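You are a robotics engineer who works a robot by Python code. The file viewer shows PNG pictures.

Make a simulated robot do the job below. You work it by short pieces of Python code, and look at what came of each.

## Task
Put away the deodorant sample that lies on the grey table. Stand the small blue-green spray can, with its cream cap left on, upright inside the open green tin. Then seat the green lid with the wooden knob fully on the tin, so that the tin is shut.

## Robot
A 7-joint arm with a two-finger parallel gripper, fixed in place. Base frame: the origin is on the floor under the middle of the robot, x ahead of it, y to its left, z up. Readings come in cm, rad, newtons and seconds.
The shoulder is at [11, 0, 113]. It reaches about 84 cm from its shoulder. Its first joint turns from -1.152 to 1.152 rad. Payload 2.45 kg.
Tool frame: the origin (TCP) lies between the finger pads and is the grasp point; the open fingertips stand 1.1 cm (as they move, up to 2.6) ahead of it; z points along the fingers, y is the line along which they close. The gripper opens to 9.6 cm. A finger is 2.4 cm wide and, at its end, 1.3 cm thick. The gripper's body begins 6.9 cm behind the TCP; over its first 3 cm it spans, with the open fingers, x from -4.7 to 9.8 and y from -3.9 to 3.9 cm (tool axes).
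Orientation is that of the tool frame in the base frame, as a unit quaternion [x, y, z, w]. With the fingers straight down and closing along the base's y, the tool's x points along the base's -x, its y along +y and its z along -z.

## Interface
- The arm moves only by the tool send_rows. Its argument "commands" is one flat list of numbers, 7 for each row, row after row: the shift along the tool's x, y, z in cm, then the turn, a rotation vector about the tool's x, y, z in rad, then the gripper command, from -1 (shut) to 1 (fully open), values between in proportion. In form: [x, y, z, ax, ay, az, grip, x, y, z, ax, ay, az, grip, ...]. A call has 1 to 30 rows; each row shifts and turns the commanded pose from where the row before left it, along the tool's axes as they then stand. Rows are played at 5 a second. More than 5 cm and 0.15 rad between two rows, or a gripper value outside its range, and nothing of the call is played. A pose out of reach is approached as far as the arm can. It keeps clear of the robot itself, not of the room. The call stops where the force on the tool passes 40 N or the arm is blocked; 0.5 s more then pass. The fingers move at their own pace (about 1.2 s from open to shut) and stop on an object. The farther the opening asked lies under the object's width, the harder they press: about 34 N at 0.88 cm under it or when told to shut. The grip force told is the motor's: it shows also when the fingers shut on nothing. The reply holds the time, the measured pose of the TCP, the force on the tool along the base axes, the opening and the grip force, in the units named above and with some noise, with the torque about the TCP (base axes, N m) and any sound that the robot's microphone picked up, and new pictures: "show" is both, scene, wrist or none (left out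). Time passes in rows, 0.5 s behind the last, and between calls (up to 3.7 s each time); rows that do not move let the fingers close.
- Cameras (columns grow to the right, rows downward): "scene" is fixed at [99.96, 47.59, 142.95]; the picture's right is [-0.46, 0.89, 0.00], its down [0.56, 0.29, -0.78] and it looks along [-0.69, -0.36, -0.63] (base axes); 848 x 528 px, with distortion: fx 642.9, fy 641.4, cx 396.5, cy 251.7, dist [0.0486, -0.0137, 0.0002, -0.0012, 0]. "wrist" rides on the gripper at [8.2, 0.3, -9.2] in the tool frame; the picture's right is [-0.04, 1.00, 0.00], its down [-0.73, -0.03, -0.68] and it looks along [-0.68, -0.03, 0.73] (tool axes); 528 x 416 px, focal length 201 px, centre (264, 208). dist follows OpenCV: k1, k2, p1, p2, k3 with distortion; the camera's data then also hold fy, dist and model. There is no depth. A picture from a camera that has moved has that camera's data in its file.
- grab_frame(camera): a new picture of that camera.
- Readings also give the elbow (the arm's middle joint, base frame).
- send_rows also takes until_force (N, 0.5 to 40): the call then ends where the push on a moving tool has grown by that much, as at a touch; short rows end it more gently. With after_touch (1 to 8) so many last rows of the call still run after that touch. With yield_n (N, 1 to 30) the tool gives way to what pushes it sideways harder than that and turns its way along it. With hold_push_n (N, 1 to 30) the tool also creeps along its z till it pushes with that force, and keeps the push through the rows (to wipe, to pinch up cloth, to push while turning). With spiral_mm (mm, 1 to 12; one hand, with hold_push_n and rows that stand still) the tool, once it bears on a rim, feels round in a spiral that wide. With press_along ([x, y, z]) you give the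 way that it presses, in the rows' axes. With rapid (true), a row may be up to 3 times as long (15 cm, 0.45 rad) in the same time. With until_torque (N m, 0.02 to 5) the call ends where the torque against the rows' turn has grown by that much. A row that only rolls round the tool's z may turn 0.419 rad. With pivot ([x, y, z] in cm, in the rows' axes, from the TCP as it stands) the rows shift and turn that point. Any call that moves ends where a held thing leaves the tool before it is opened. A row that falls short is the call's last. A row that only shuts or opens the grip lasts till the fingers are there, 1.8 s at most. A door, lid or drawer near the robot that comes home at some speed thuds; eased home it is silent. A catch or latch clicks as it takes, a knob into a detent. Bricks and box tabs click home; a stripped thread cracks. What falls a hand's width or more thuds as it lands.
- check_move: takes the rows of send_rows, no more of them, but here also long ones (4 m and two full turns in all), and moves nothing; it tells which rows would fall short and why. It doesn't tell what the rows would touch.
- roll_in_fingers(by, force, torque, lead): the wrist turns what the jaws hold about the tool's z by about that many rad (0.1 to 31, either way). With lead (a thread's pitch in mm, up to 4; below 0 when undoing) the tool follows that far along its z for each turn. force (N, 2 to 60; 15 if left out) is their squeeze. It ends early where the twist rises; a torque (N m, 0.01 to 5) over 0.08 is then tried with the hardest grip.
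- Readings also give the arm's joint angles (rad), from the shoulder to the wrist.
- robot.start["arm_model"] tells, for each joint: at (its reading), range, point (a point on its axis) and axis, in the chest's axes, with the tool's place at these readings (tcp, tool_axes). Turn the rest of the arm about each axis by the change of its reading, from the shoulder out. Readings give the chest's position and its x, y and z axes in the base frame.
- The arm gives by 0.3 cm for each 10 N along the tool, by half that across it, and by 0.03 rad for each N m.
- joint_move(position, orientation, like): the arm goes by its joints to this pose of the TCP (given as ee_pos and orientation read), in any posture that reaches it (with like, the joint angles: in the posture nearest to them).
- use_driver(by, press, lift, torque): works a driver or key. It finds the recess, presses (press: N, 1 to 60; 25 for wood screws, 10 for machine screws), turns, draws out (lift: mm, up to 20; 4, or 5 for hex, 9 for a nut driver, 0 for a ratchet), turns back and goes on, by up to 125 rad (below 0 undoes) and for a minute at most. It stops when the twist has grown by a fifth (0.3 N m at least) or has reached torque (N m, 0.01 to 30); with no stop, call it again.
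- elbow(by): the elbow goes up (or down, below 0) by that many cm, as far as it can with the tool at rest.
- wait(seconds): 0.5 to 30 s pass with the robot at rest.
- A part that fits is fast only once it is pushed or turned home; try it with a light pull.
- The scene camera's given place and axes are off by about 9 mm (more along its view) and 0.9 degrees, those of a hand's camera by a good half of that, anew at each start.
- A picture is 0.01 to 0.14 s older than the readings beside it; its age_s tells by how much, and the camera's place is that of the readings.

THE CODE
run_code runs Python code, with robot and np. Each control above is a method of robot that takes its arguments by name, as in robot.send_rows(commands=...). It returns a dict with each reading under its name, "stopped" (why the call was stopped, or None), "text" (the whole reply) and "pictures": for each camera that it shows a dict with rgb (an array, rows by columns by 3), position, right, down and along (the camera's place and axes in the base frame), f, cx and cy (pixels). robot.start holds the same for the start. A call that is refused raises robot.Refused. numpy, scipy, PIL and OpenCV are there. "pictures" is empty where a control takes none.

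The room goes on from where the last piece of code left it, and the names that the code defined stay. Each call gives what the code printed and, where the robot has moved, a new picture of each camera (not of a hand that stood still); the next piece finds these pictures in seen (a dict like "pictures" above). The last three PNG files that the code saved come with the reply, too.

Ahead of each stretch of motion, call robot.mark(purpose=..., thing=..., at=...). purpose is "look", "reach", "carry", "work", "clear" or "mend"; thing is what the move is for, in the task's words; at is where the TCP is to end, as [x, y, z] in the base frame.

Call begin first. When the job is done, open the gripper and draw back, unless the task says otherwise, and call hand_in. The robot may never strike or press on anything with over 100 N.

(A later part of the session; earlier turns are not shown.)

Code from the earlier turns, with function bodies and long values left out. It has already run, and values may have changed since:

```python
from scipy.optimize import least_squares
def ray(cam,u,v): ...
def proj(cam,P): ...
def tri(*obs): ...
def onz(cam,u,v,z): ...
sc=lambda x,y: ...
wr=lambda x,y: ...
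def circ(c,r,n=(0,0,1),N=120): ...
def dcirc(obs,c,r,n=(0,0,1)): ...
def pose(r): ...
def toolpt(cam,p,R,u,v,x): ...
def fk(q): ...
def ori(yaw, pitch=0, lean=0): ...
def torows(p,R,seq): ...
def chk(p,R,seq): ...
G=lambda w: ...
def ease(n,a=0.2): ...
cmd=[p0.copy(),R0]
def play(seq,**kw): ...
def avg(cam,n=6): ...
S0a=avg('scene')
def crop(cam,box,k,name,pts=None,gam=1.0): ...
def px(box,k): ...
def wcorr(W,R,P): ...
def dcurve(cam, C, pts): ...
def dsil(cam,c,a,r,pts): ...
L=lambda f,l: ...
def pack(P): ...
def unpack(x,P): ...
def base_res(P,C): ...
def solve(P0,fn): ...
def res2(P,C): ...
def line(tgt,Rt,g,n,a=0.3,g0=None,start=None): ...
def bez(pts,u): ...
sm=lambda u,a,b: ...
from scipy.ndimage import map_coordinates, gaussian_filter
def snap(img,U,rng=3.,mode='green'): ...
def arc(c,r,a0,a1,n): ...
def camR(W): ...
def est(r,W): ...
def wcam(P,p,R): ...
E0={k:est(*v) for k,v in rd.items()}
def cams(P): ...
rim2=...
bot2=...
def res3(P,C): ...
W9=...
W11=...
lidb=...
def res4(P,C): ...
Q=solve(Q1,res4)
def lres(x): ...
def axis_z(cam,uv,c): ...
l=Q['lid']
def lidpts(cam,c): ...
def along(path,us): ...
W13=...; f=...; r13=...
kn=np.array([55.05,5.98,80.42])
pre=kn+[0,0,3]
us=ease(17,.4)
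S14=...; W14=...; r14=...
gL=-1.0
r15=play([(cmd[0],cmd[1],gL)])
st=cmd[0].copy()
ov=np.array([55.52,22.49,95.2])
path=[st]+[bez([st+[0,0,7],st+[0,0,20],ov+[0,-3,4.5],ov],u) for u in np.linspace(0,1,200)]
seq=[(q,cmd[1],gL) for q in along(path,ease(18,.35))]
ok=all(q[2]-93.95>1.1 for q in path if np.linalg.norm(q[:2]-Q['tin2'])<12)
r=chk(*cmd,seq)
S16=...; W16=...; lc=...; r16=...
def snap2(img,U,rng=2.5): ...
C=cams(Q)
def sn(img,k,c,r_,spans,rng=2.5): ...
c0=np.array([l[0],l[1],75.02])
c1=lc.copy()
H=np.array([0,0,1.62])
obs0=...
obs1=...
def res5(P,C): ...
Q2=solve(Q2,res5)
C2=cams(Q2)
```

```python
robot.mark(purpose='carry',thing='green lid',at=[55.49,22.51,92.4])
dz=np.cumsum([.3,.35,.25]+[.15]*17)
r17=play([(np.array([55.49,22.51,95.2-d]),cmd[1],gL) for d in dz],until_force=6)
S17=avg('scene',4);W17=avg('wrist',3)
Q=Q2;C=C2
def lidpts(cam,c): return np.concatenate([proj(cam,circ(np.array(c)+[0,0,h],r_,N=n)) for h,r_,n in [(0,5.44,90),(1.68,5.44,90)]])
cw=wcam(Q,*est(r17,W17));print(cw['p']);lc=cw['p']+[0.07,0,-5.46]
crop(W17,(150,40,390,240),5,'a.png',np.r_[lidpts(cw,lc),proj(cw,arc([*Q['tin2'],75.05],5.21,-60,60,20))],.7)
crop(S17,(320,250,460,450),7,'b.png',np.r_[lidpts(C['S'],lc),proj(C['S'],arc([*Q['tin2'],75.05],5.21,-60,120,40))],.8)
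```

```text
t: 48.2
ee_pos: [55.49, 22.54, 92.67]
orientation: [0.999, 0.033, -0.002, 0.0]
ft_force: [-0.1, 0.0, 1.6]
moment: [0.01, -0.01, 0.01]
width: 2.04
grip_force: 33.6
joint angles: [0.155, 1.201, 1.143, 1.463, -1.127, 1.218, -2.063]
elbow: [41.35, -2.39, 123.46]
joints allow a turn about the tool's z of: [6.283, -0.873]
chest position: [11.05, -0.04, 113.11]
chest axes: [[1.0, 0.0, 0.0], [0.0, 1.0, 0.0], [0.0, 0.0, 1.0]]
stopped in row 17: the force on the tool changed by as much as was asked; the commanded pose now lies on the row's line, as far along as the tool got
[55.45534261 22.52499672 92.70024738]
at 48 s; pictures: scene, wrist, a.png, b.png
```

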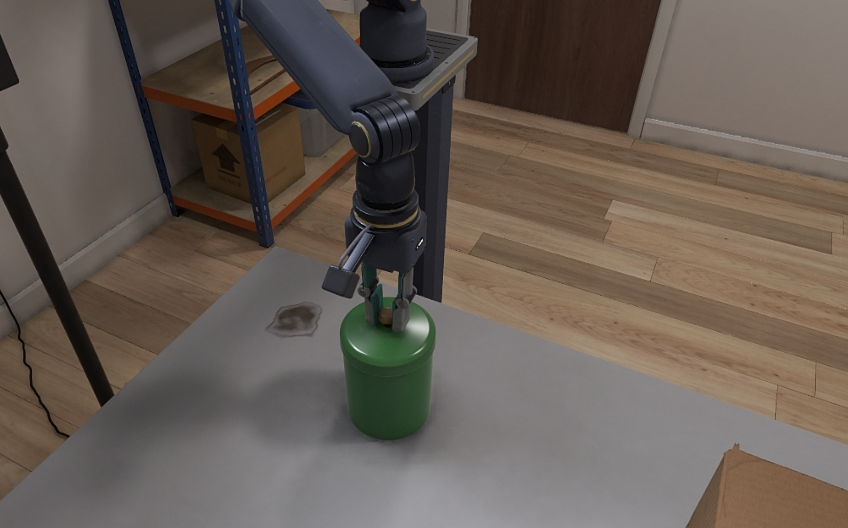

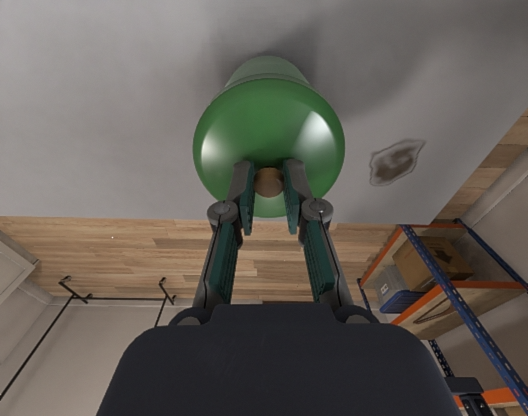

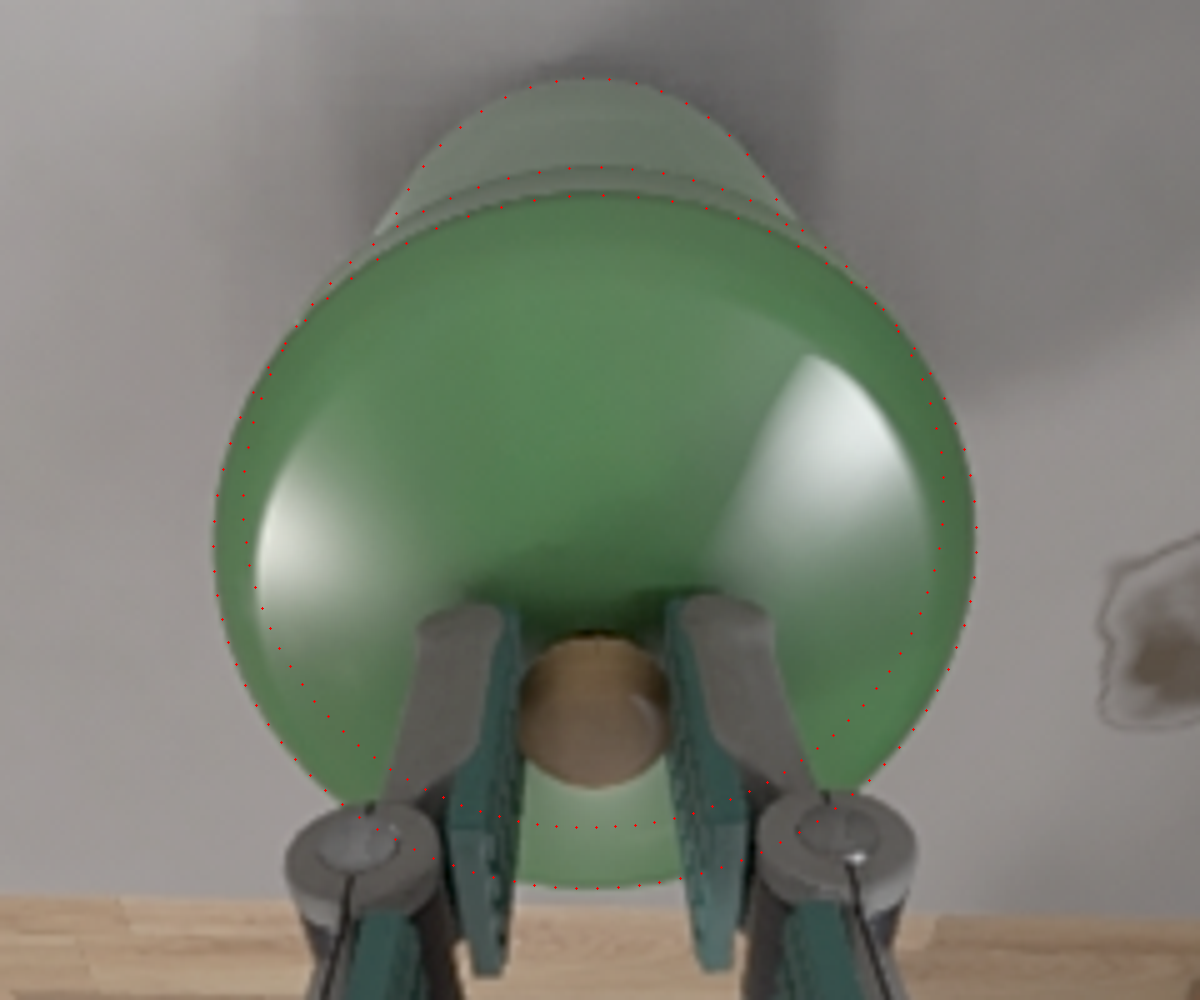

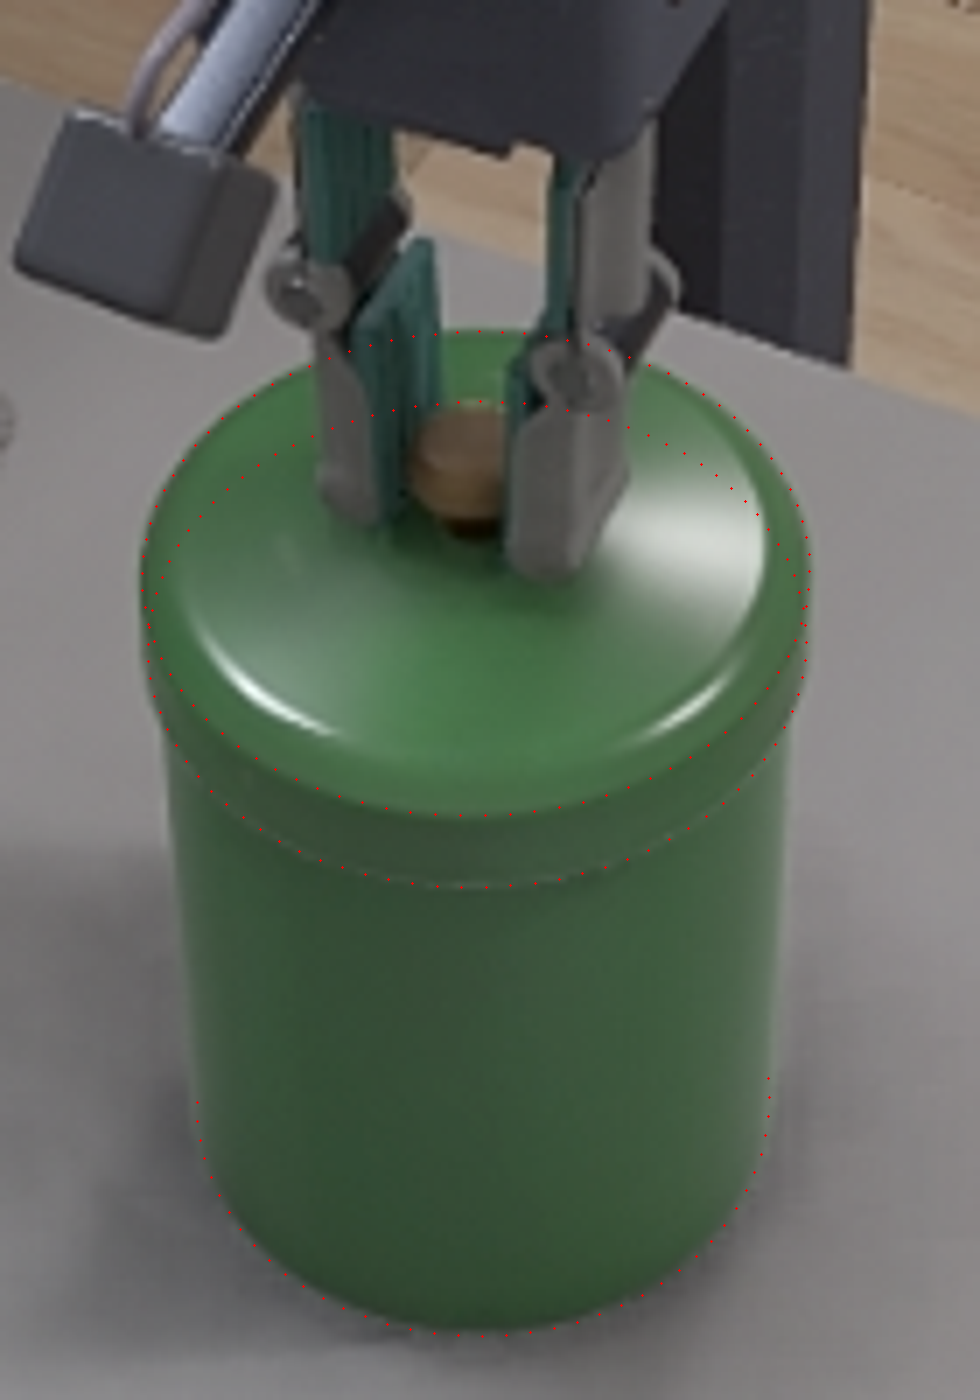

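```python
cmd[0]=np.array([55.49,22.51,92.67]);cmd[1]=ori(3.9)
robot.mark(purpose='work',thing='green lid',at=[55.49,22.51,92.4])
r18=play([(cmd[0]-[0,0,.12*(i+1)],cmd[1],gL) for i in range(13)],until_force=25)
S18=avg('scene',4);W18=avg('wrist',3)
def lidz(S,guess,fixxy=False):
    c=np.array(guess,float);H=np.array([0,0,1.68])
    for it in range(2):
        b=sn(S,'S',c+H,5.44,[(-10,70),(130,172),(245,290)],2.5)
        r=least_squares(lambda x:dcurve(C['S'],circ([guess[0],x[0],x[1]+1.68],5.44),b),c[1:],loss='soft_l1',f_scale=.5)
        c[1:]=r.x
    return c.round(3),len(b),np.sqrt(np.mean(r.fun**2)).round(2)
cw=wcam(Q,*est(r18,W18));print(cw['p']);lc=cw['p']+[0.07,0,-5.46]
print(lidz(S17,[55.51,22.5,87.24]),lidz(S18,[55.51,22.5,lc[2]]))
crop(W18,(150,40,390,240),5,'a.png',np.r_[lidpts(cw,lc),proj(cw,arc([*Q['tin2'],75.05],5.21,-60,60,20))],.7)
crop(S18,(320,250,460,450),7,'b.png',np.r_[lidpts(C['S'],lc),proj(C['S'],arc([*Q['tin2'],75.05],5.21,-60,120,40))],.8)
```

```text
t: 51.2
ee_pos: [55.48, 22.55, 92.65]
orientation: [0.999, 0.033, -0.002, 0.0]
ft_force: [-0.1, -1.4, 4.5]
moment: [-0.05, 0.03, -0.01]
width: 2.04
grip_force: 34.3
joint angles: [0.154, 1.197, 1.136, 1.463, -1.122, 1.213, -2.065]
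elbow: [41.86, -2.48, 123.58]
joints allow a turn about the tool's z of: [6.283, -0.873]
chest position: [11.04, -0.04, 113.11]
chest axes: [[1.0, 0.0, 0.0001], [0.0, 1.0, 0.0], [-0.0001, 0.0, 1.0]]
stopped in row 12: the force on the tool changed by as much as was asked; the commanded pose now lies on the row's line, as far along as the tool got
[55.46457284 22.50815463 92.67562677]
(array([55.51 , 22.486, 87.21 ]), 20, np.float64(0.15)) (array([55.51 , 22.501, 87.211]), 20, np.float64(0.19))
at 51 s; pictures: scene, wrist, a.png, b.png
```

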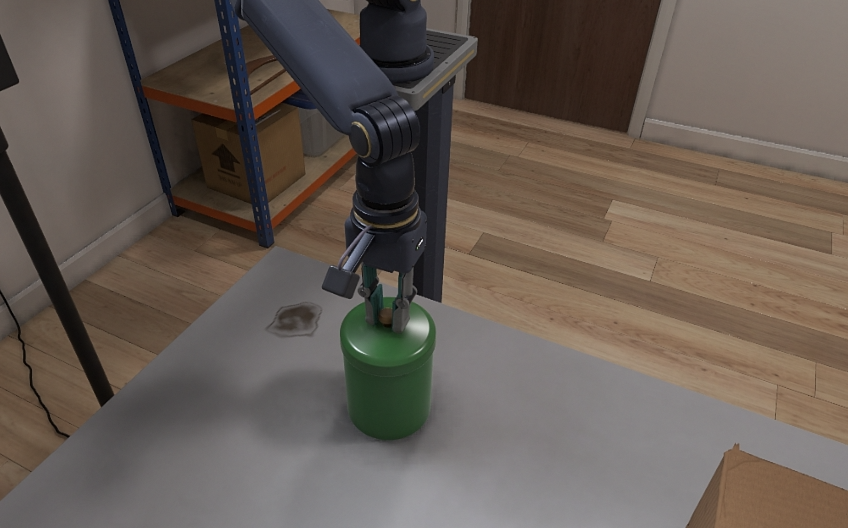

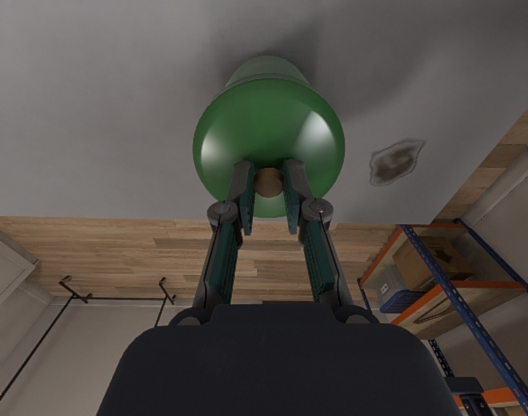

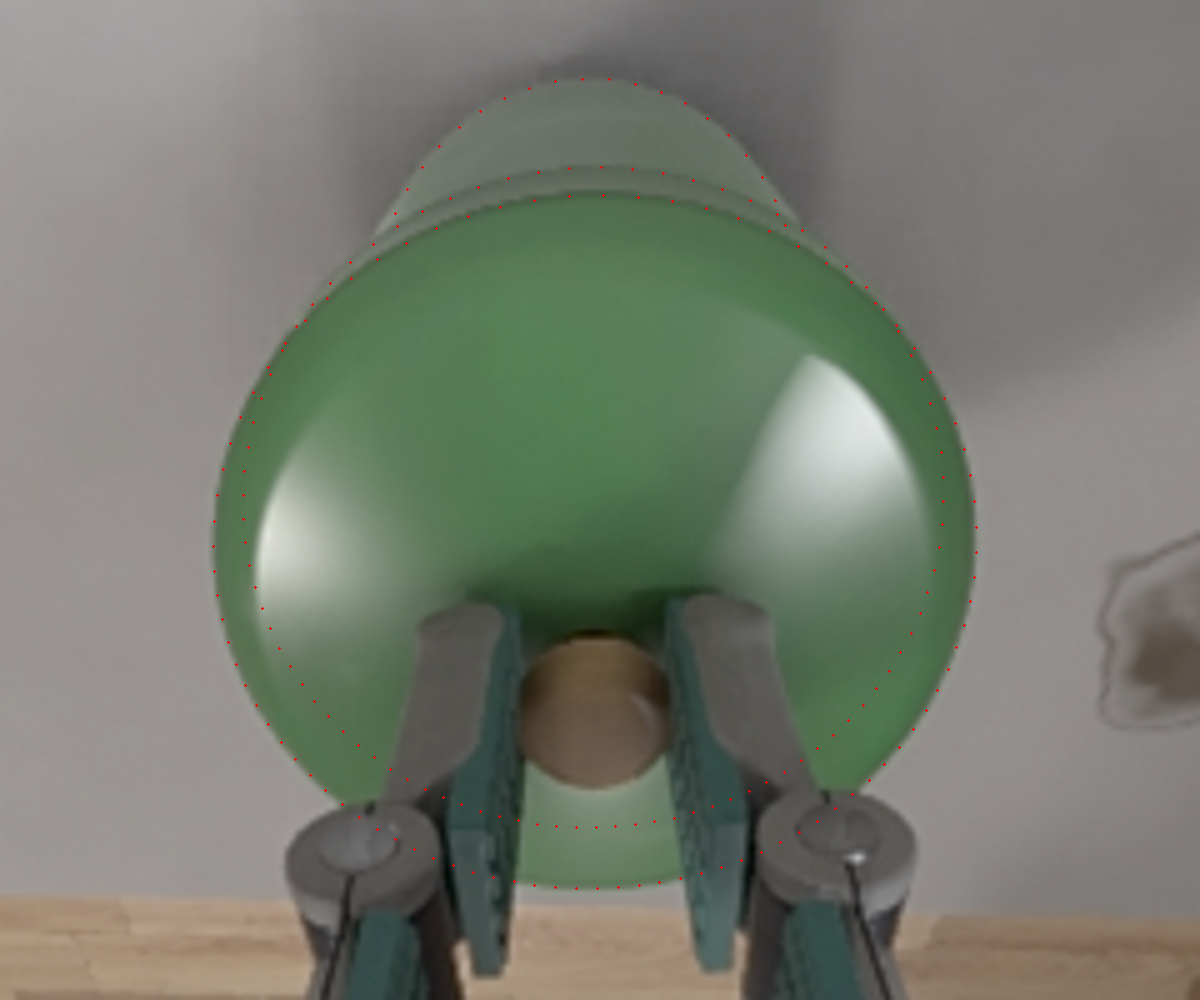

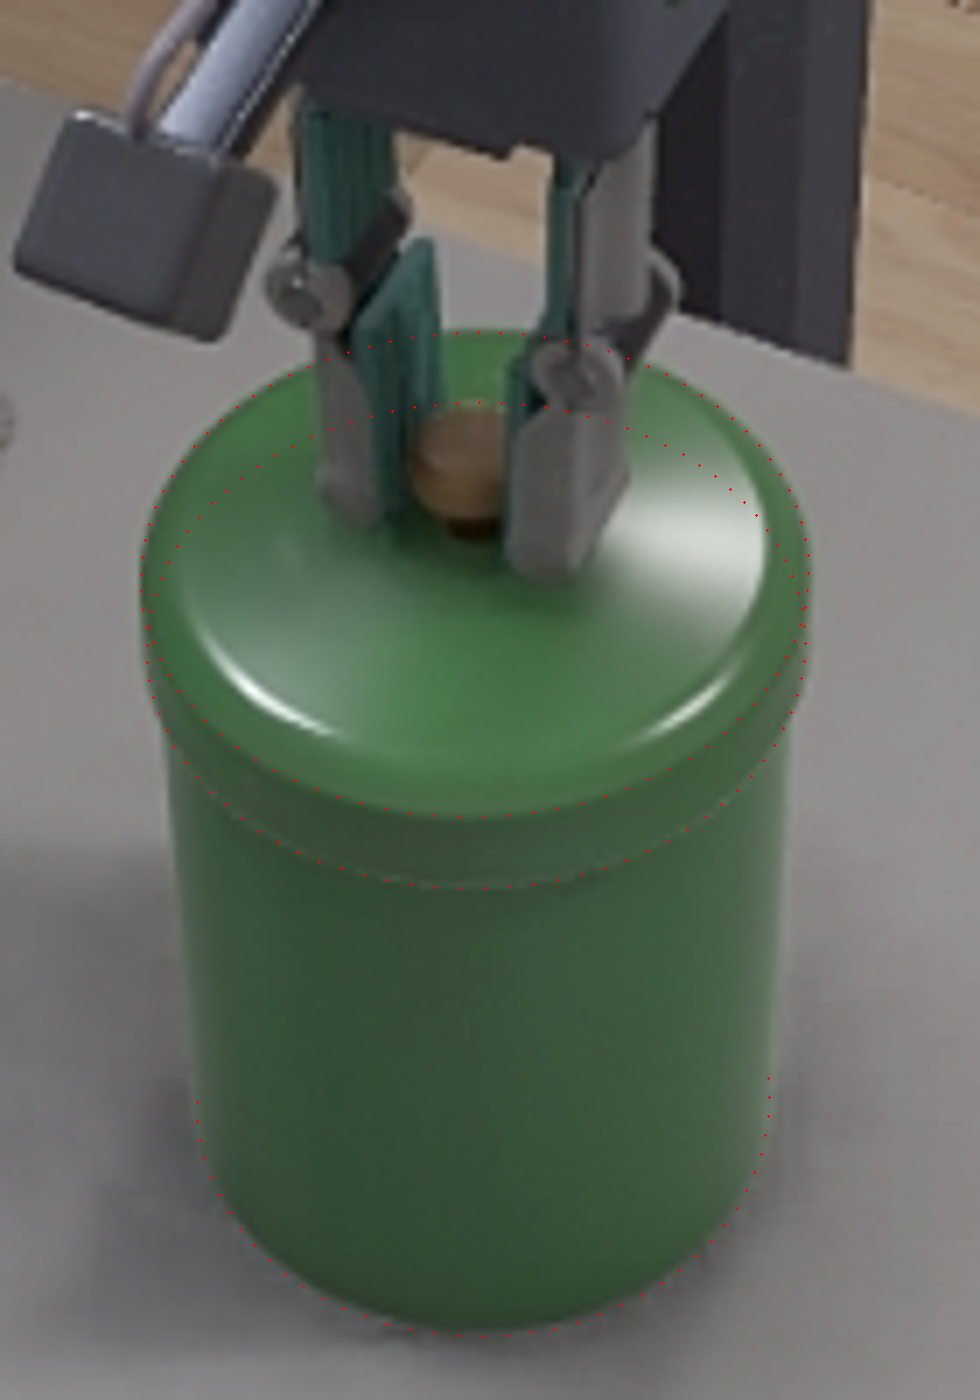

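```python
cmd[0]=np.array([55.49,22.51,92.55]);cmd[1]=ori(3.9)
robot.mark(purpose='work',thing='green lid',at=[55.49,22.51,93.1])
r19=play([(cmd[0]+[0,0,d],cmd[1],gL) for d in [.12,.26,.42,.55,.55,.55,.55]])
S19=avg('scene',4);W19=avg('wrist',3)
cw=wcam(Q,*est(r19,W19));print(cw['p']);lc=cw['p']+[0.07,0,-5.46]
def tinz(S,guess):
    c=np.array(guess,float)
    for it in range(3):
        b=sn(S,'S',c,5.21,[(-35,95)],3)
        r=least_squares(lambda x:dcurve(C['S'],circ([guess[0],x[0],x[1]],5.21),b),c[1:],loss='soft_l1',f_scale=.5)
        c[1:]=r.x
    return c.round(3),len(b),np.sqrt(np.mean(r.fun**2)).round(2)
print('lid',lidz(S18,[55.51,22.5,87.24]),lidz(S19,[55.51,22.5,lc[2]]))
print('tin',tinz(S18,[55.51,22.5,75.1]),tinz(S19,[55.51,22.5,75.3]))
crop(S19,(320,250,460,450),7,'b.png',np.r_[lidpts(C['S'],lc),proj(C['S'],arc([*Q['tin2'],75.05],5.21,-60,120,40))],.8)
```

```text
t: 52.6
ee_pos: [55.42, 22.36, 93.12]
orientation: [0.999, 0.033, -0.002, 0.0]
ft_force: [-0.3, -0.6, -1.1]
mean force: [-0.15, 0.04, -0.41]
moment: [-0.05, -0.02, 0.03]
width: 2.04
grip_force: 33.8
joint angles: [0.157, 1.19, 1.14, 1.463, -1.115, 1.218, -2.068]
elbow: [41.35, -2.1, 124.14]
joints allow a turn about the tool's z of: [6.283, -0.873]
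chest position: [11.05, -0.04, 113.11]
chest axes: [[1.0, 0.0, 0.0], [0.0, 1.0, 0.0], [0.0, 0.0, 1.0]]
[55.43234603 22.42477457 93.09319893]
lid (array([55.51 , 22.503, 87.212]), 20, np.float64(0.18)) (array([55.51 , 22.467, 87.599]), 20, np.float64(0.13))
tin (array([55.51 , 22.509, 75.201]), 15, np.float64(0.09)) (array([55.51 , 22.515, 75.201]), 15, np.float64(0.11))
at 53 s; pictures: scene, wrist, b.png
```

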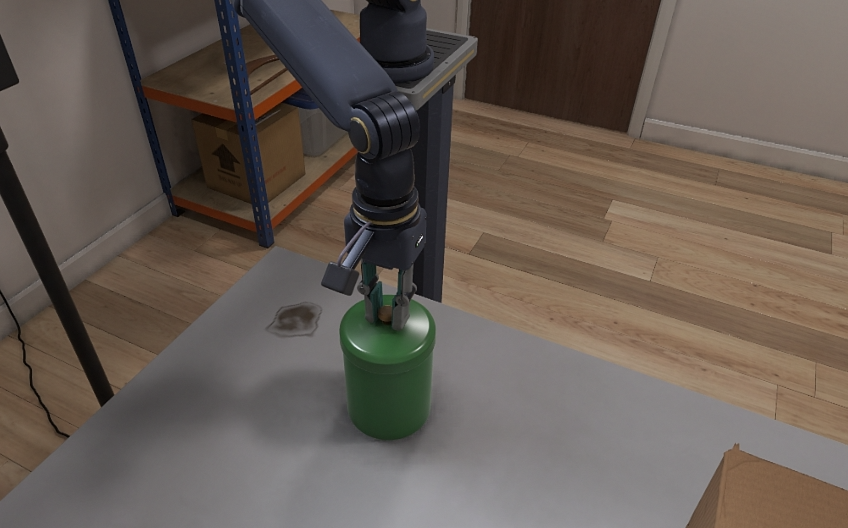

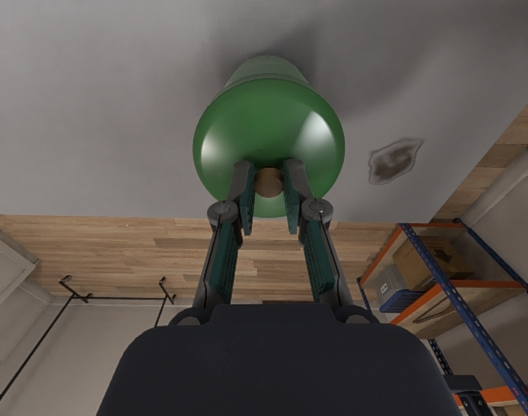

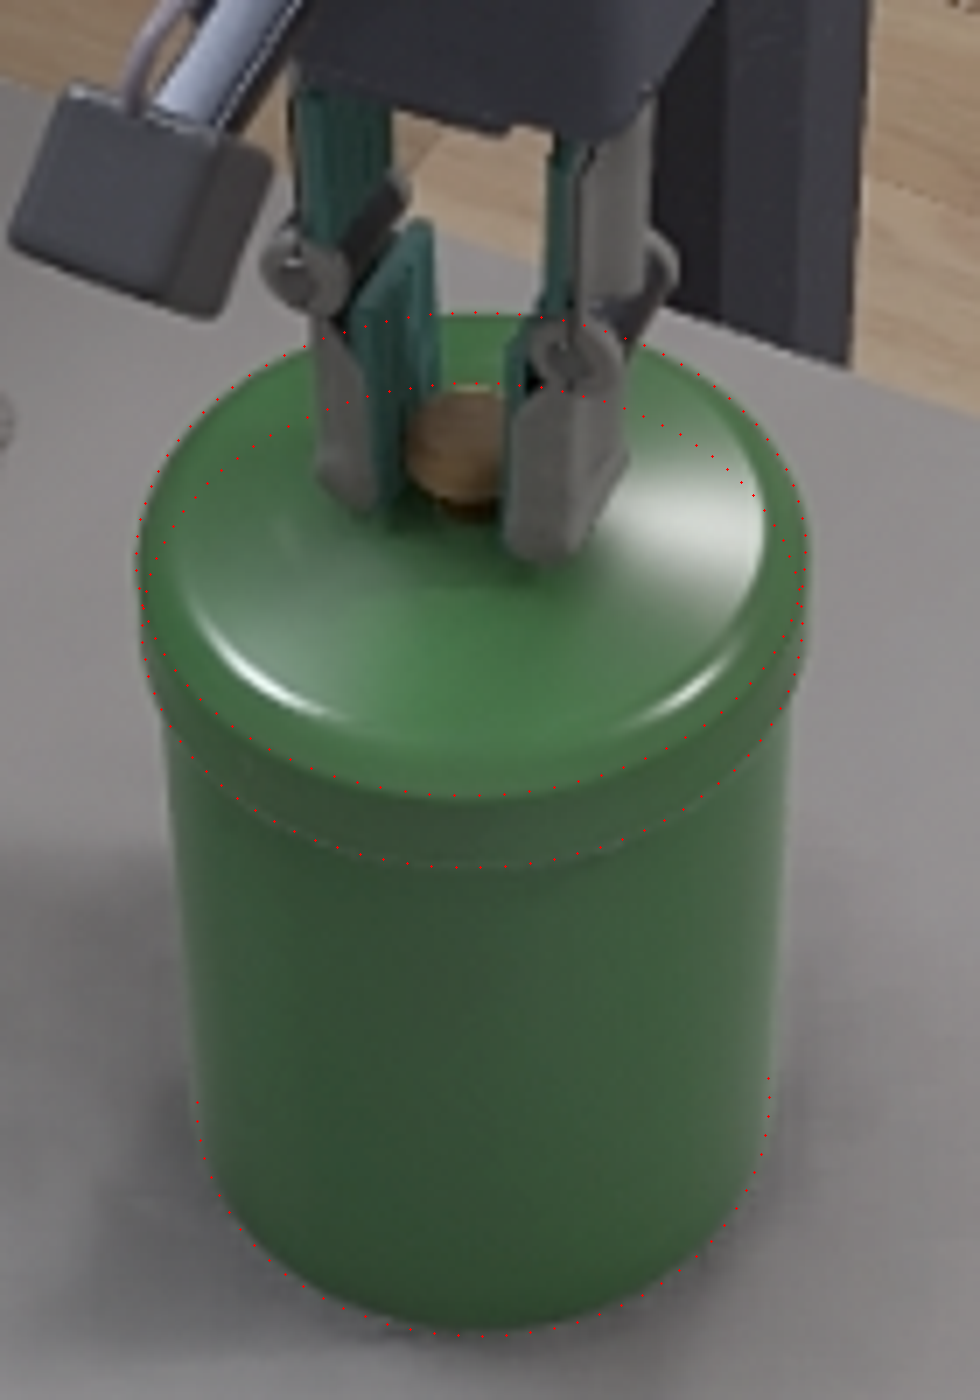

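```python
def az(cam,uv,c):
    o,d=ray(cam,*uv);e=o[:2]-c;a=d[:2]@d[:2];b=e@d[:2];t=(-b-np.sqrt(b*b-a*(e@e-5.25**2)))/a
    q=o+t*d;return round(float(np.degrees(np.arctan2(*(q[:2]-c)[::-1]))%360),1),round(float(q[2]),1)
print('last S before/after',az(C['W0'],px((230,155),14)(380,365),Q['tin'][:2]),az(C['W5'],px((350,90),6)(925,150),Q['tin2']))
d=Q['tin'][:2]-Q['tin2'];print(np.linalg.norm(d));d=np.r_[d/np.linalg.norm(d),0]
b=np.array([55.49,22.51,92.72])
steps=np.cumsum([.06,.08,.1,.12,.16,.22,.28,.32,.32,.32,.32,.3,.25,.18,.11,.05])
seq=[(b+[0,0,.16],cmd[1],gL),(b,cmd[1],gL)]+[(b+d*t,cmd[1],gL) for t in steps]
robot.mark(purpose='mend',thing='green tin',at=seq[-1][0].round(2).tolist())
r20=play(seq,until_force=4.5)
S20=avg('scene',4);W20=avg('wrist',3)
cw=wcam(Q,*est(r20,W20));print(cw['p']);lc=cw['p']+[0.07,0,-5.46]
print('lid',lidz(S20,lc),'tin',tinz(S20,[lc[0],lc[1]-.1,75.2]))
crop(S20,(330,260,480,470),6,'b.png',np.r_[lidpts(C['S'],lc),proj(C['S'],arc([*lc[:2],75.05],5.21,-60,120,40))],.8)
```

```text
last S before/after (193.3, 81.7) (194.7, 81.9)
6.277622255143322
t: 56.4
ee_pos: [56.1, 25.57, 92.62]
orientation: [0.999, 0.033, -0.002, 0.0]
ft_force: [-0.6, -0.3, 0.2]
moment: [-0.05, -0.03, -0.02]
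width: 2.04
grip_force: 34.3
joint angles: [0.056, 1.223, 1.122, 1.351, -1.107, 1.243, -2.073]
elbow: [41.83, 0.8, 123.0]
joints allow a turn about the tool's z of: [6.283, -0.873]
chest position: [11.05, -0.04, 113.11]
chest axes: [[1.0, 0.0, 0.0], [0.0, 1.0, 0.0], [0.0, 0.0, 1.0]]
[56.06648849 25.54690652 92.67375789]
lid (array([56.136, 25.543, 87.231]), 20, np.float64(0.17)) tin (array([56.136, 25.537, 75.186]), 15, np.float64(0.16))
at 56 s; pictures: scene, wrist, b.png
```

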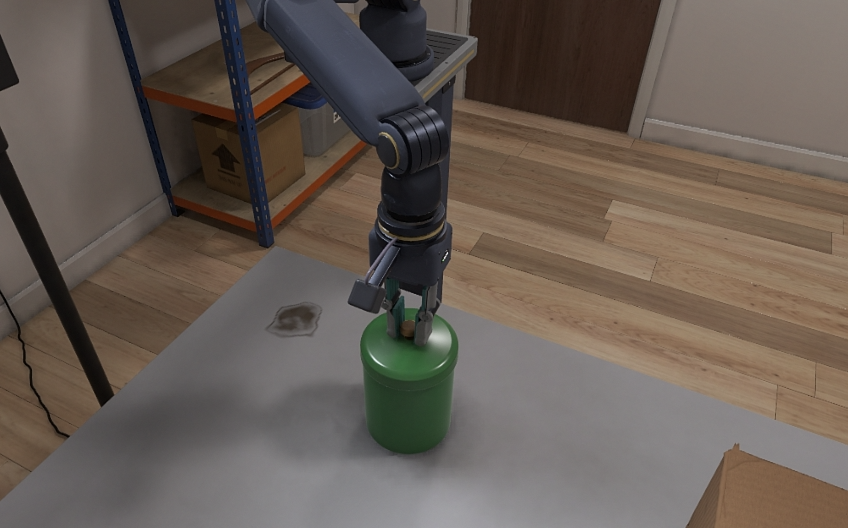

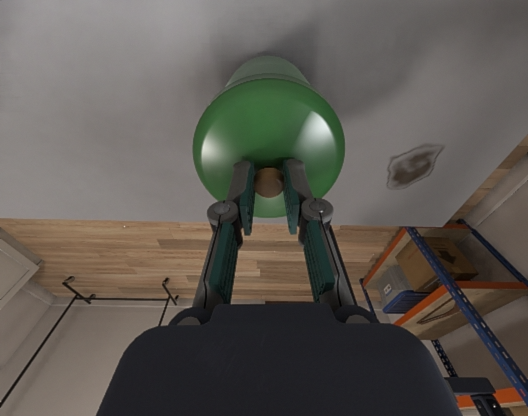

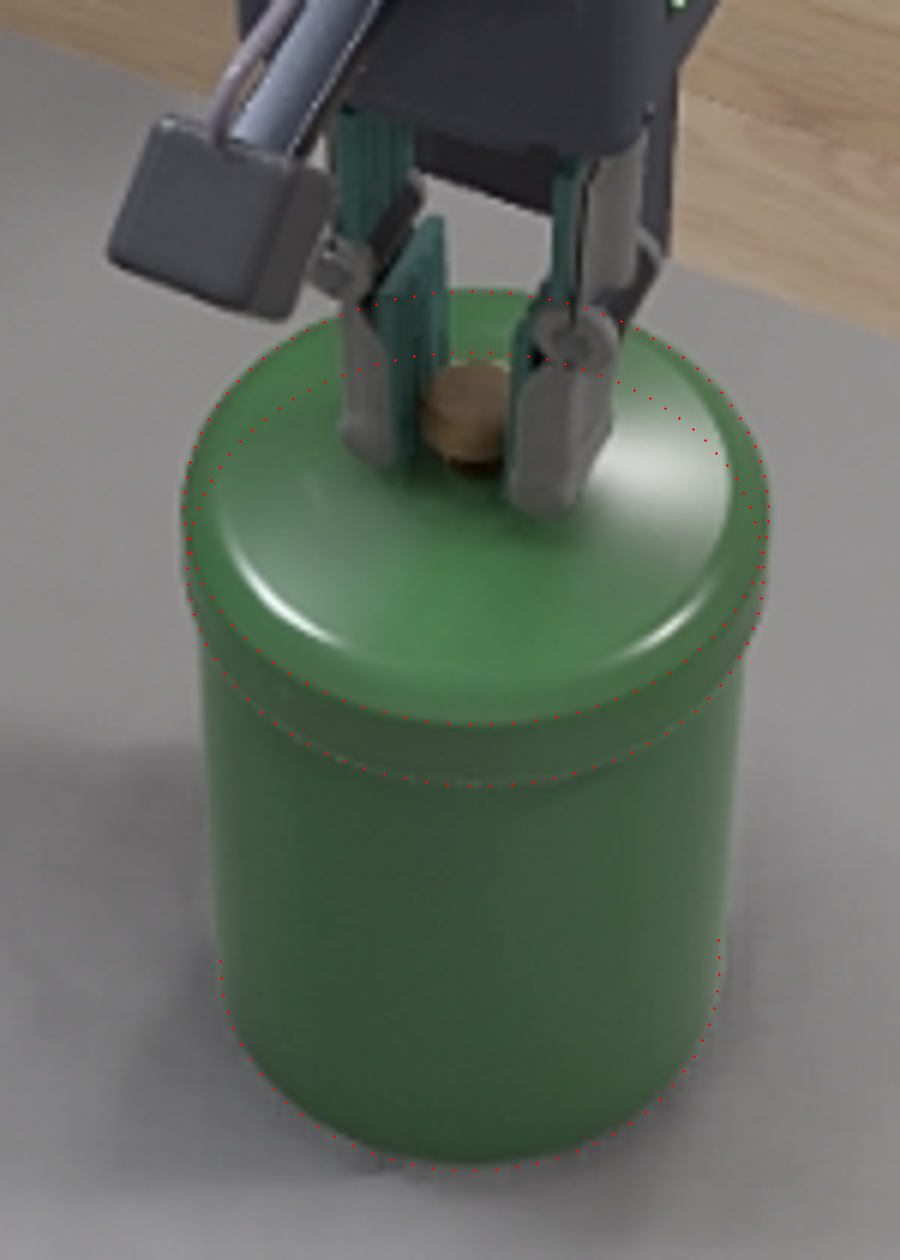

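```python
up_=cmd[0]+[-.01,-.05,3.3]
robot.mark(purpose='work',thing='green lid',at=up_.round(2).tolist())
r21=play(line(up_,cmd[1],gL,7,.45))
S21=avg('scene',4);W21=avg('wrist',3)
cw=wcam(Q,*est(r21,W21));print(cw['p']);lc=cw['p']+[0.07,0,-5.46]
tc=np.array([56.13,25.52,88.51])
for it in range(2):
    rp=snap(S21['rgb'],proj(C['S'],arc(tc,5.22,-35,90,16)),2.5,'ridge')[0]
    r=least_squares(lambda x:dcurve(C['S'],circ([*x,88.513],5.224),rp),tc[:2],loss='soft_l1',f_scale=.5);tc[:2]=r.x
r_=least_squares(lambda x:dcurve(C['S'],circ([*x,88.513],5.224),rim2['S'][:14]),Q['tin2'],loss='soft_l1',f_scale=.5)
print('tin now',tc,'same method before',r_.x,'->',tc[:2]-r_.x+Q['tin2'],'lid',lidz(S21,lc),'cmd',cmd[0])
crop(S21,(330,260,480,470),6,'b.png',np.r_[proj(C['S'],arc([tc[0]-.06,tc[1]+.08,85.68],1.71,-60,120,10))],.7)
```

```text
t: 58.1
ee_pos: [56.04, 25.65, 96.05]
orientation: [0.999, 0.033, -0.002, 0.0]
ft_force: [0.1, -0.4, -0.6]
moment: [-0.01, -0.01, -0.01]
width: 2.04
grip_force: 33.6
joint angles: [0.065, 1.168, 1.15, 1.34, -1.061, 1.292, -2.093]
elbow: [41.25, 0.32, 124.66]
joints allow a turn about the tool's z of: [6.283, -0.873]
chest position: [11.05, -0.04, 113.11]
chest axes: [[1.0, 0.0, 0.0], [0.0, 1.0, 0.0], [0.0, 0.0, 1.0]]
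[56.02655364 25.56533511 96.04118133]
tin now [56.15365022 25.52220607 88.51      ] same method before [55.52599929 22.49172885] -> [56.13730786 25.52116907] lid (array([56.097, 25.511, 90.466]), 20, np.float64(0.22)) cmd [56.1410934  25.58074599 96.02      ]
at 58 s; pictures: scene, wrist, b.png
```

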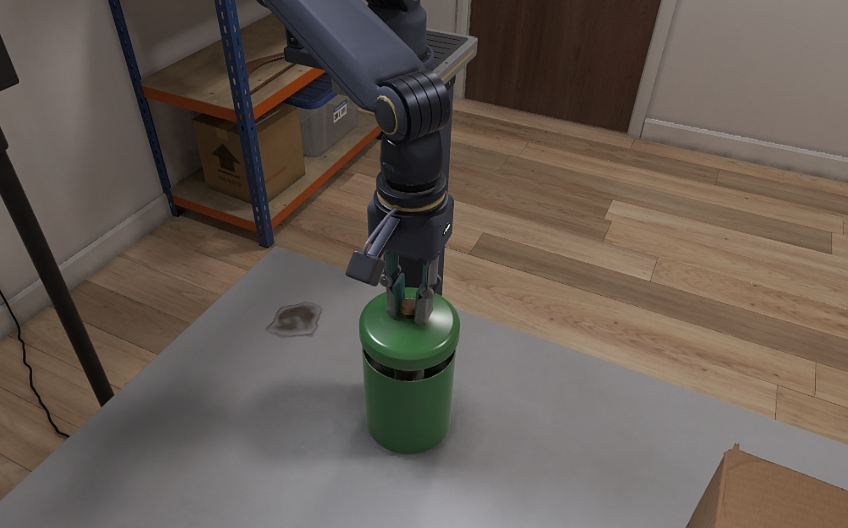

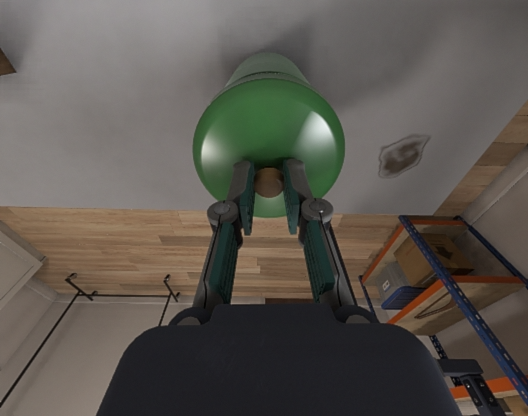

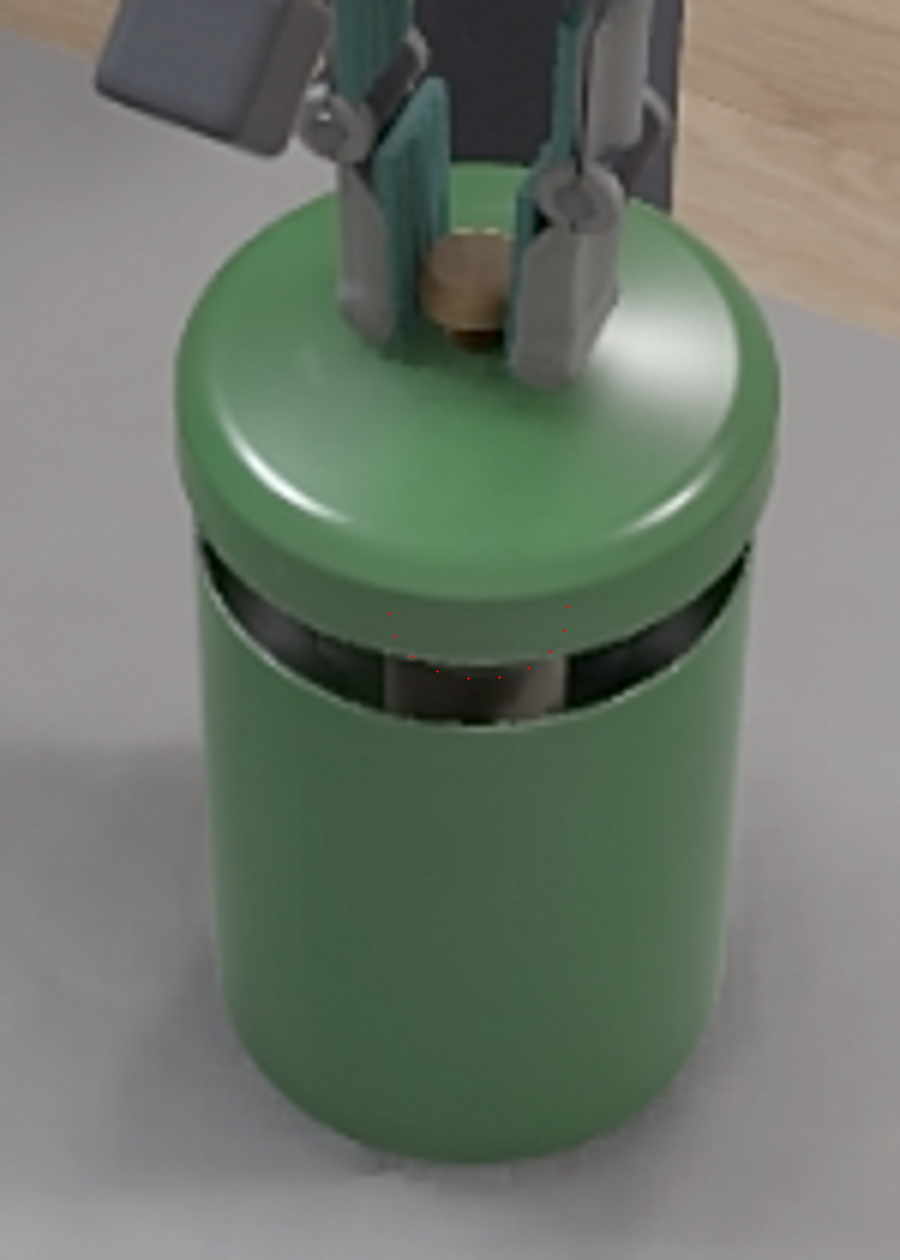

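```python
robot.mark(purpose='work',thing='green lid',at=[56.12,25.55,92.65])
zs=[95.8,95.4,94.95,94.55,94.25,94.03,93.85,93.65,93.4,93.15,92.9]
r22=play([(np.array([56.12,25.55,z]),cmd[1],gL) for z in zs],until_force=4)
if not r22['stopped']:
    r23=play([(cmd[0]-[0,0,.14*(i+1)],cmd[1],gL) for i in range(16)],until_force=34)
    S23=avg('scene',4);W23=avg('wrist',3)
    cw=wcam(Q,*est(r23,W23));print(cw['p']);lc=cw['p']+[0.07,0,-5.46]
    print('lid',lidz(S23,[56.137,25.52,87.2]),'tin',tinz(S23,[56.137,25.52,75.2]))
    crop(W23,(150,40,390,240),5,'a.png',np.r_[lidpts(cw,lc)],.7)
    crop(S23,(330,260,480,470),6,'b.png',lidpts(C['S'],[56.137,25.52,87.21]),.8)
```

```text
t: 60.6
ee_pos: [56.03, 25.49, 92.99]
orientation: [0.999, 0.033, -0.002, 0.0]
ft_force: [0.5, 0.4, -0.2]
moment: [-0.01, -0.02, 0.01]
width: 2.04
grip_force: 33.7
joint angles: [0.061, 1.222, 1.129, 1.353, -1.108, 1.248, -2.073]
elbow: [41.7, 0.63, 123.0]
joints allow a turn about the tool's z of: [6.283, -0.873]
chest position: [11.05, -0.04, 113.11]
chest axes: [[1.0, 0.0, 0.0], [0.0, 1.0, 0.0], [0.0, 0.0, 1.0]]
t: 64.4
ee_pos: [56.08, 25.6, 92.48]
orientation: [0.999, 0.032, 0.001, 0.0]
ft_force: [0.0, -1.1, 3.8]
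moment: [-0.02, 0.07, 0.01]
width: 2.04
grip_force: 34.2
joint angles: [0.056, 1.223, 1.114, 1.354, -1.108, 1.232, -2.07]
elbow: [41.67, 0.87, 122.81]
joints allow a turn about the tool's z of: [6.283, -0.873]
chest position: [11.04, -0.04, 113.11]
chest axes: [[1.0, 0.0, 0.0001], [0.0, 1.0, 0.0], [-0.0001, 0.0, 1.0]]
stopped in row 16: the force on the tool changed by as much as was asked; the commanded pose now lies on the row's line, as far along as the tool got
[56.09367519 25.57100206 92.44071342]
lid (array([56.137, 25.505, 87.189]), 20, np.float64(0.12)) tin (array([56.137, 25.531, 75.201]), 16, np.float64(0.13))
at 64 s; pictures: scene, wrist, a.png, b.png
```

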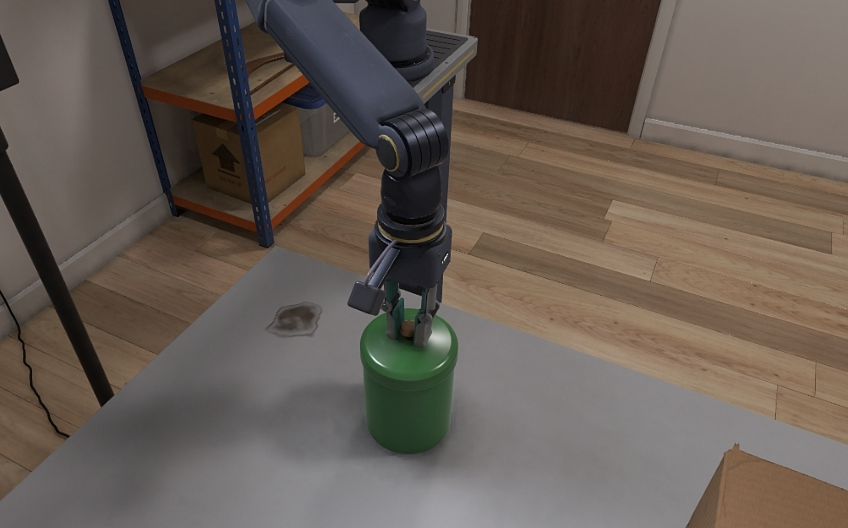

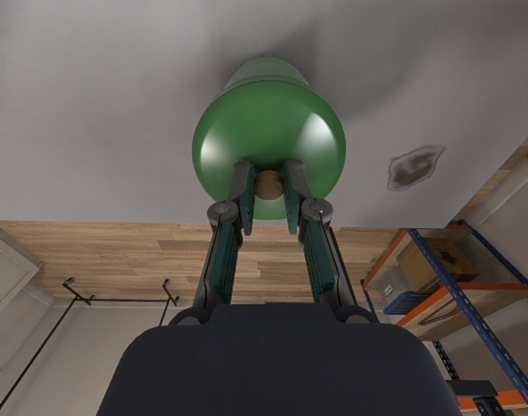

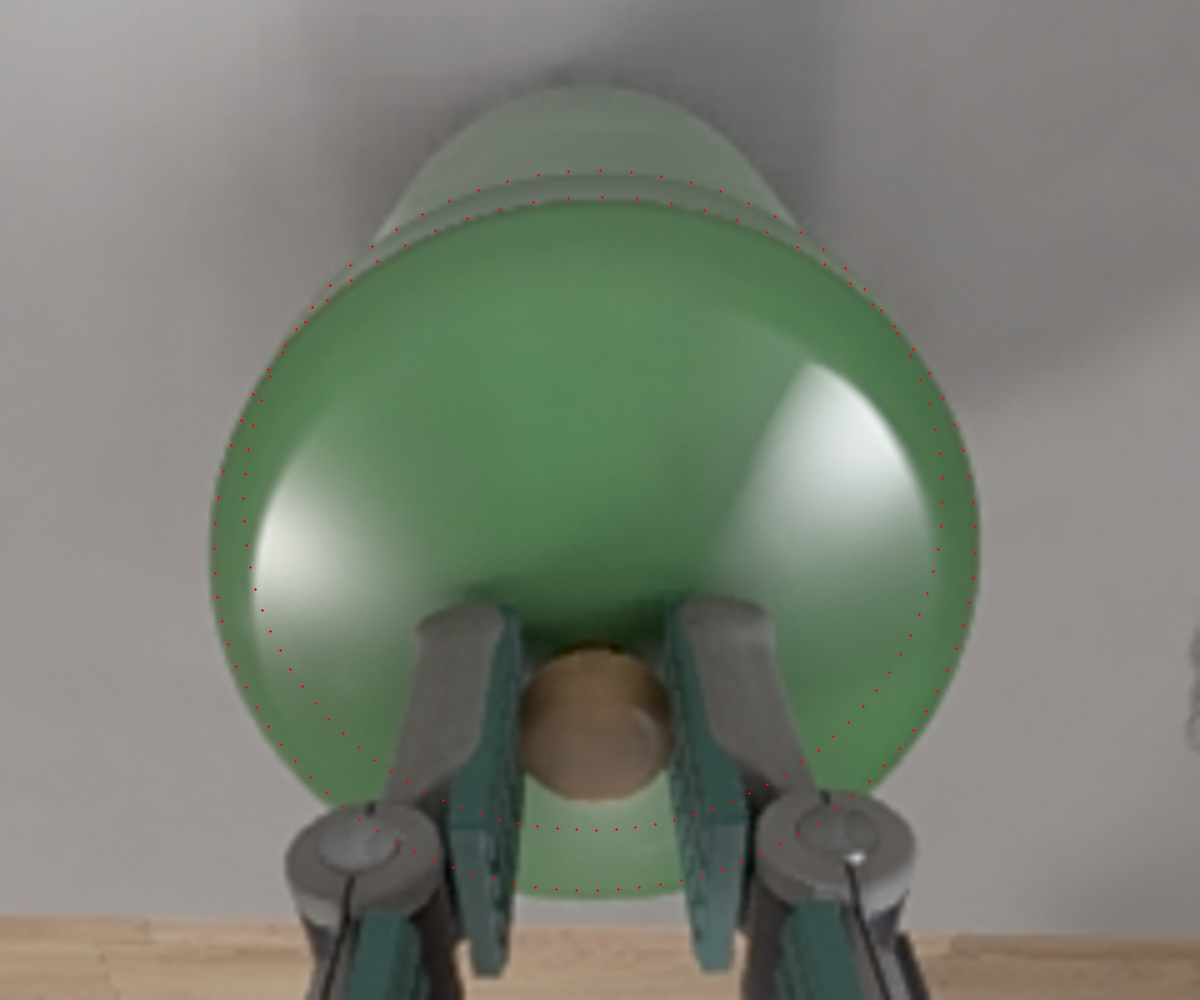

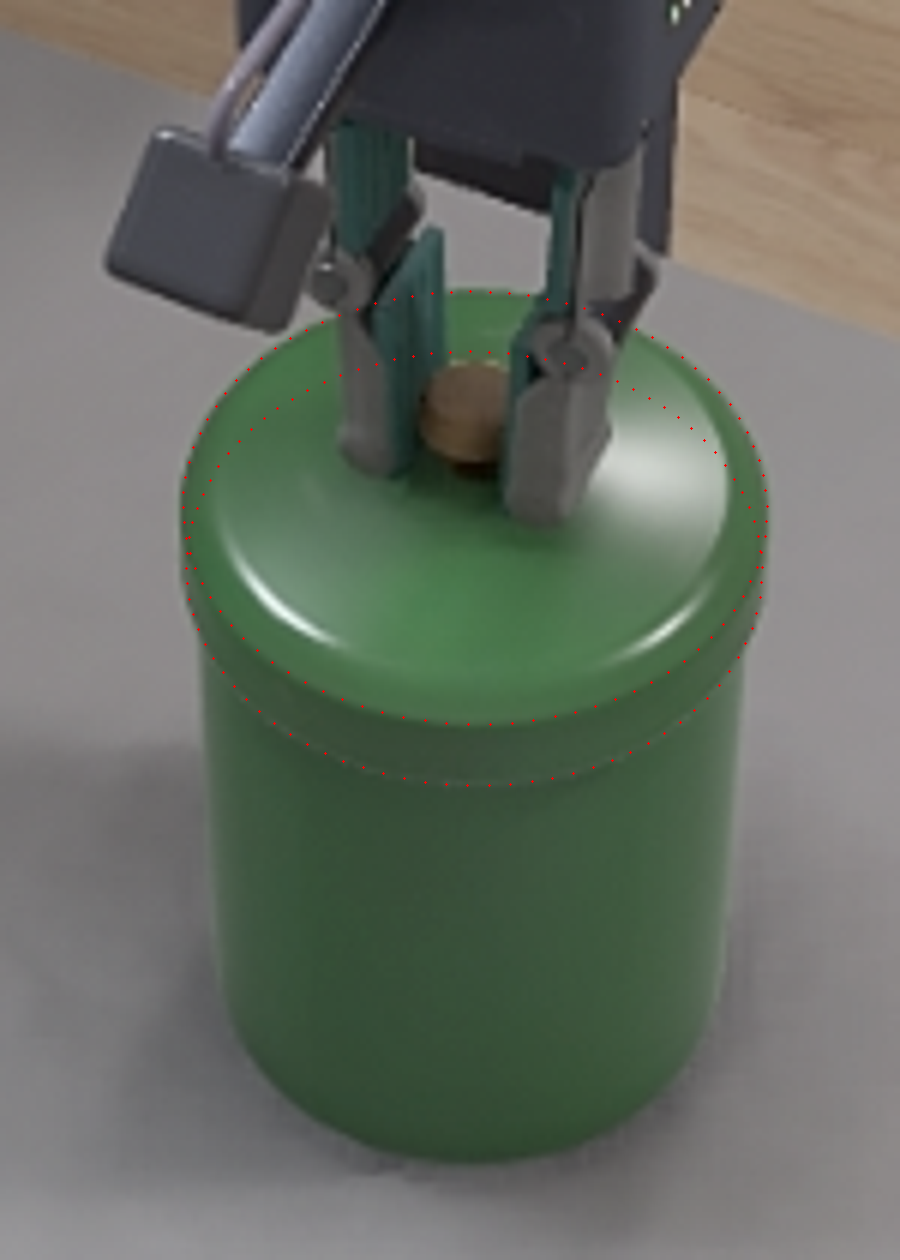

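```python
cmd[0]=np.array([56.12,25.55,92.35]);cmd[1]=ori(3.9)
end=np.array([54.0,25.0,105.0])
robot.mark(purpose='clear',thing='green lid',at=end.tolist())
r24=play([(cmd[0],cmd[1],G(5.0))])
if r24['width']>4:
    st=cmd[0].copy()
    r25=play([(bez([st,st+[0,0,8],end],u),cmd[1],1.0) for u in ease(9,.35)])
    S25=avg('scene',4);W25=avg('wrist',3)
    cw=wcam(Q,*est(r25,W25));C['W25']=cw
    c=np.array([56.137,25.52,87.2]);H=np.array([0,0,1.68])
    o={'S':sn(S25,'S',c+H,5.44,[(-10,70),(125,290)]),'W25':sn(W25,'W25',c+H,5.44,[(-120,-40),(45,128)],2)}
    r=least_squares(lambda x:np.concatenate([dcurve(C[k],circ(x[:3]+H,5.44,[x[3],x[4],1]),v) for k,v in o.items()]),[*c,0,0],loss='soft_l1',f_scale=.5)
    print('lid centre',r.x[:3].round(2),'tilt deg',np.degrees(r.x[3:]).round(2),'overlap',round(88.51-r.x[2],2),'tin from start',np.linalg.norm(r.x[:2]-Q['tin'][:2]).round(2))
    crop(S25,(330,280,490,470),6,'a.png',None,.8)
```

```text
t: 66.4
ee_pos: [56.07, 25.6, 92.49]
orientation: [0.999, 0.032, 0.001, 0.0]
ft_force: [0.0, -0.2, -0.4]
mean force: [0.0, -0.04, 0.34]
moment: [0.01, -0.04, 0.03]
width: 5.03
grip_force: 0.1
joint angles: [0.056, 1.223, 1.114, 1.354, -1.108, 1.232, -2.07]
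elbow: [41.67, 0.87, 122.81]
joints allow a turn about the tool's z of: [6.283, -0.873]
chest position: [11.05, -0.04, 113.11]
chest axes: [[1.0, 0.0, 0.0], [0.0, 1.0, 0.0], [0.0, 0.0, 1.0]]
heard: snap
t: 68.5
ee_pos: [54.08, 25.03, 105.0]
orientation: [0.999, 0.033, -0.002, 0.002]
ft_force: [-0.2, -0.5, 0.1]
moment: [-0.02, 0.01, 0.0]
width: 9.58
grip_force: 0.1
joint angles: [0.112, 1.009, 1.251, 1.361, -0.946, 1.426, -2.1]
elbow: [38.96, -0.55, 129.51]
joints allow a turn about the tool's z of: [6.109, -1.047]
chest position: [11.05, -0.04, 113.11]
chest axes: [[1.0, 0.0, 0.0], [0.0, 1.0, 0.0], [0.0, 0.0, 1.0]]
lid centre [56.16 25.48 87.25] tilt deg [ 0.45 -0.15] overlap 1.26 tin from start 3.21
at 69 s; pictures: scene, wrist, a.png
```

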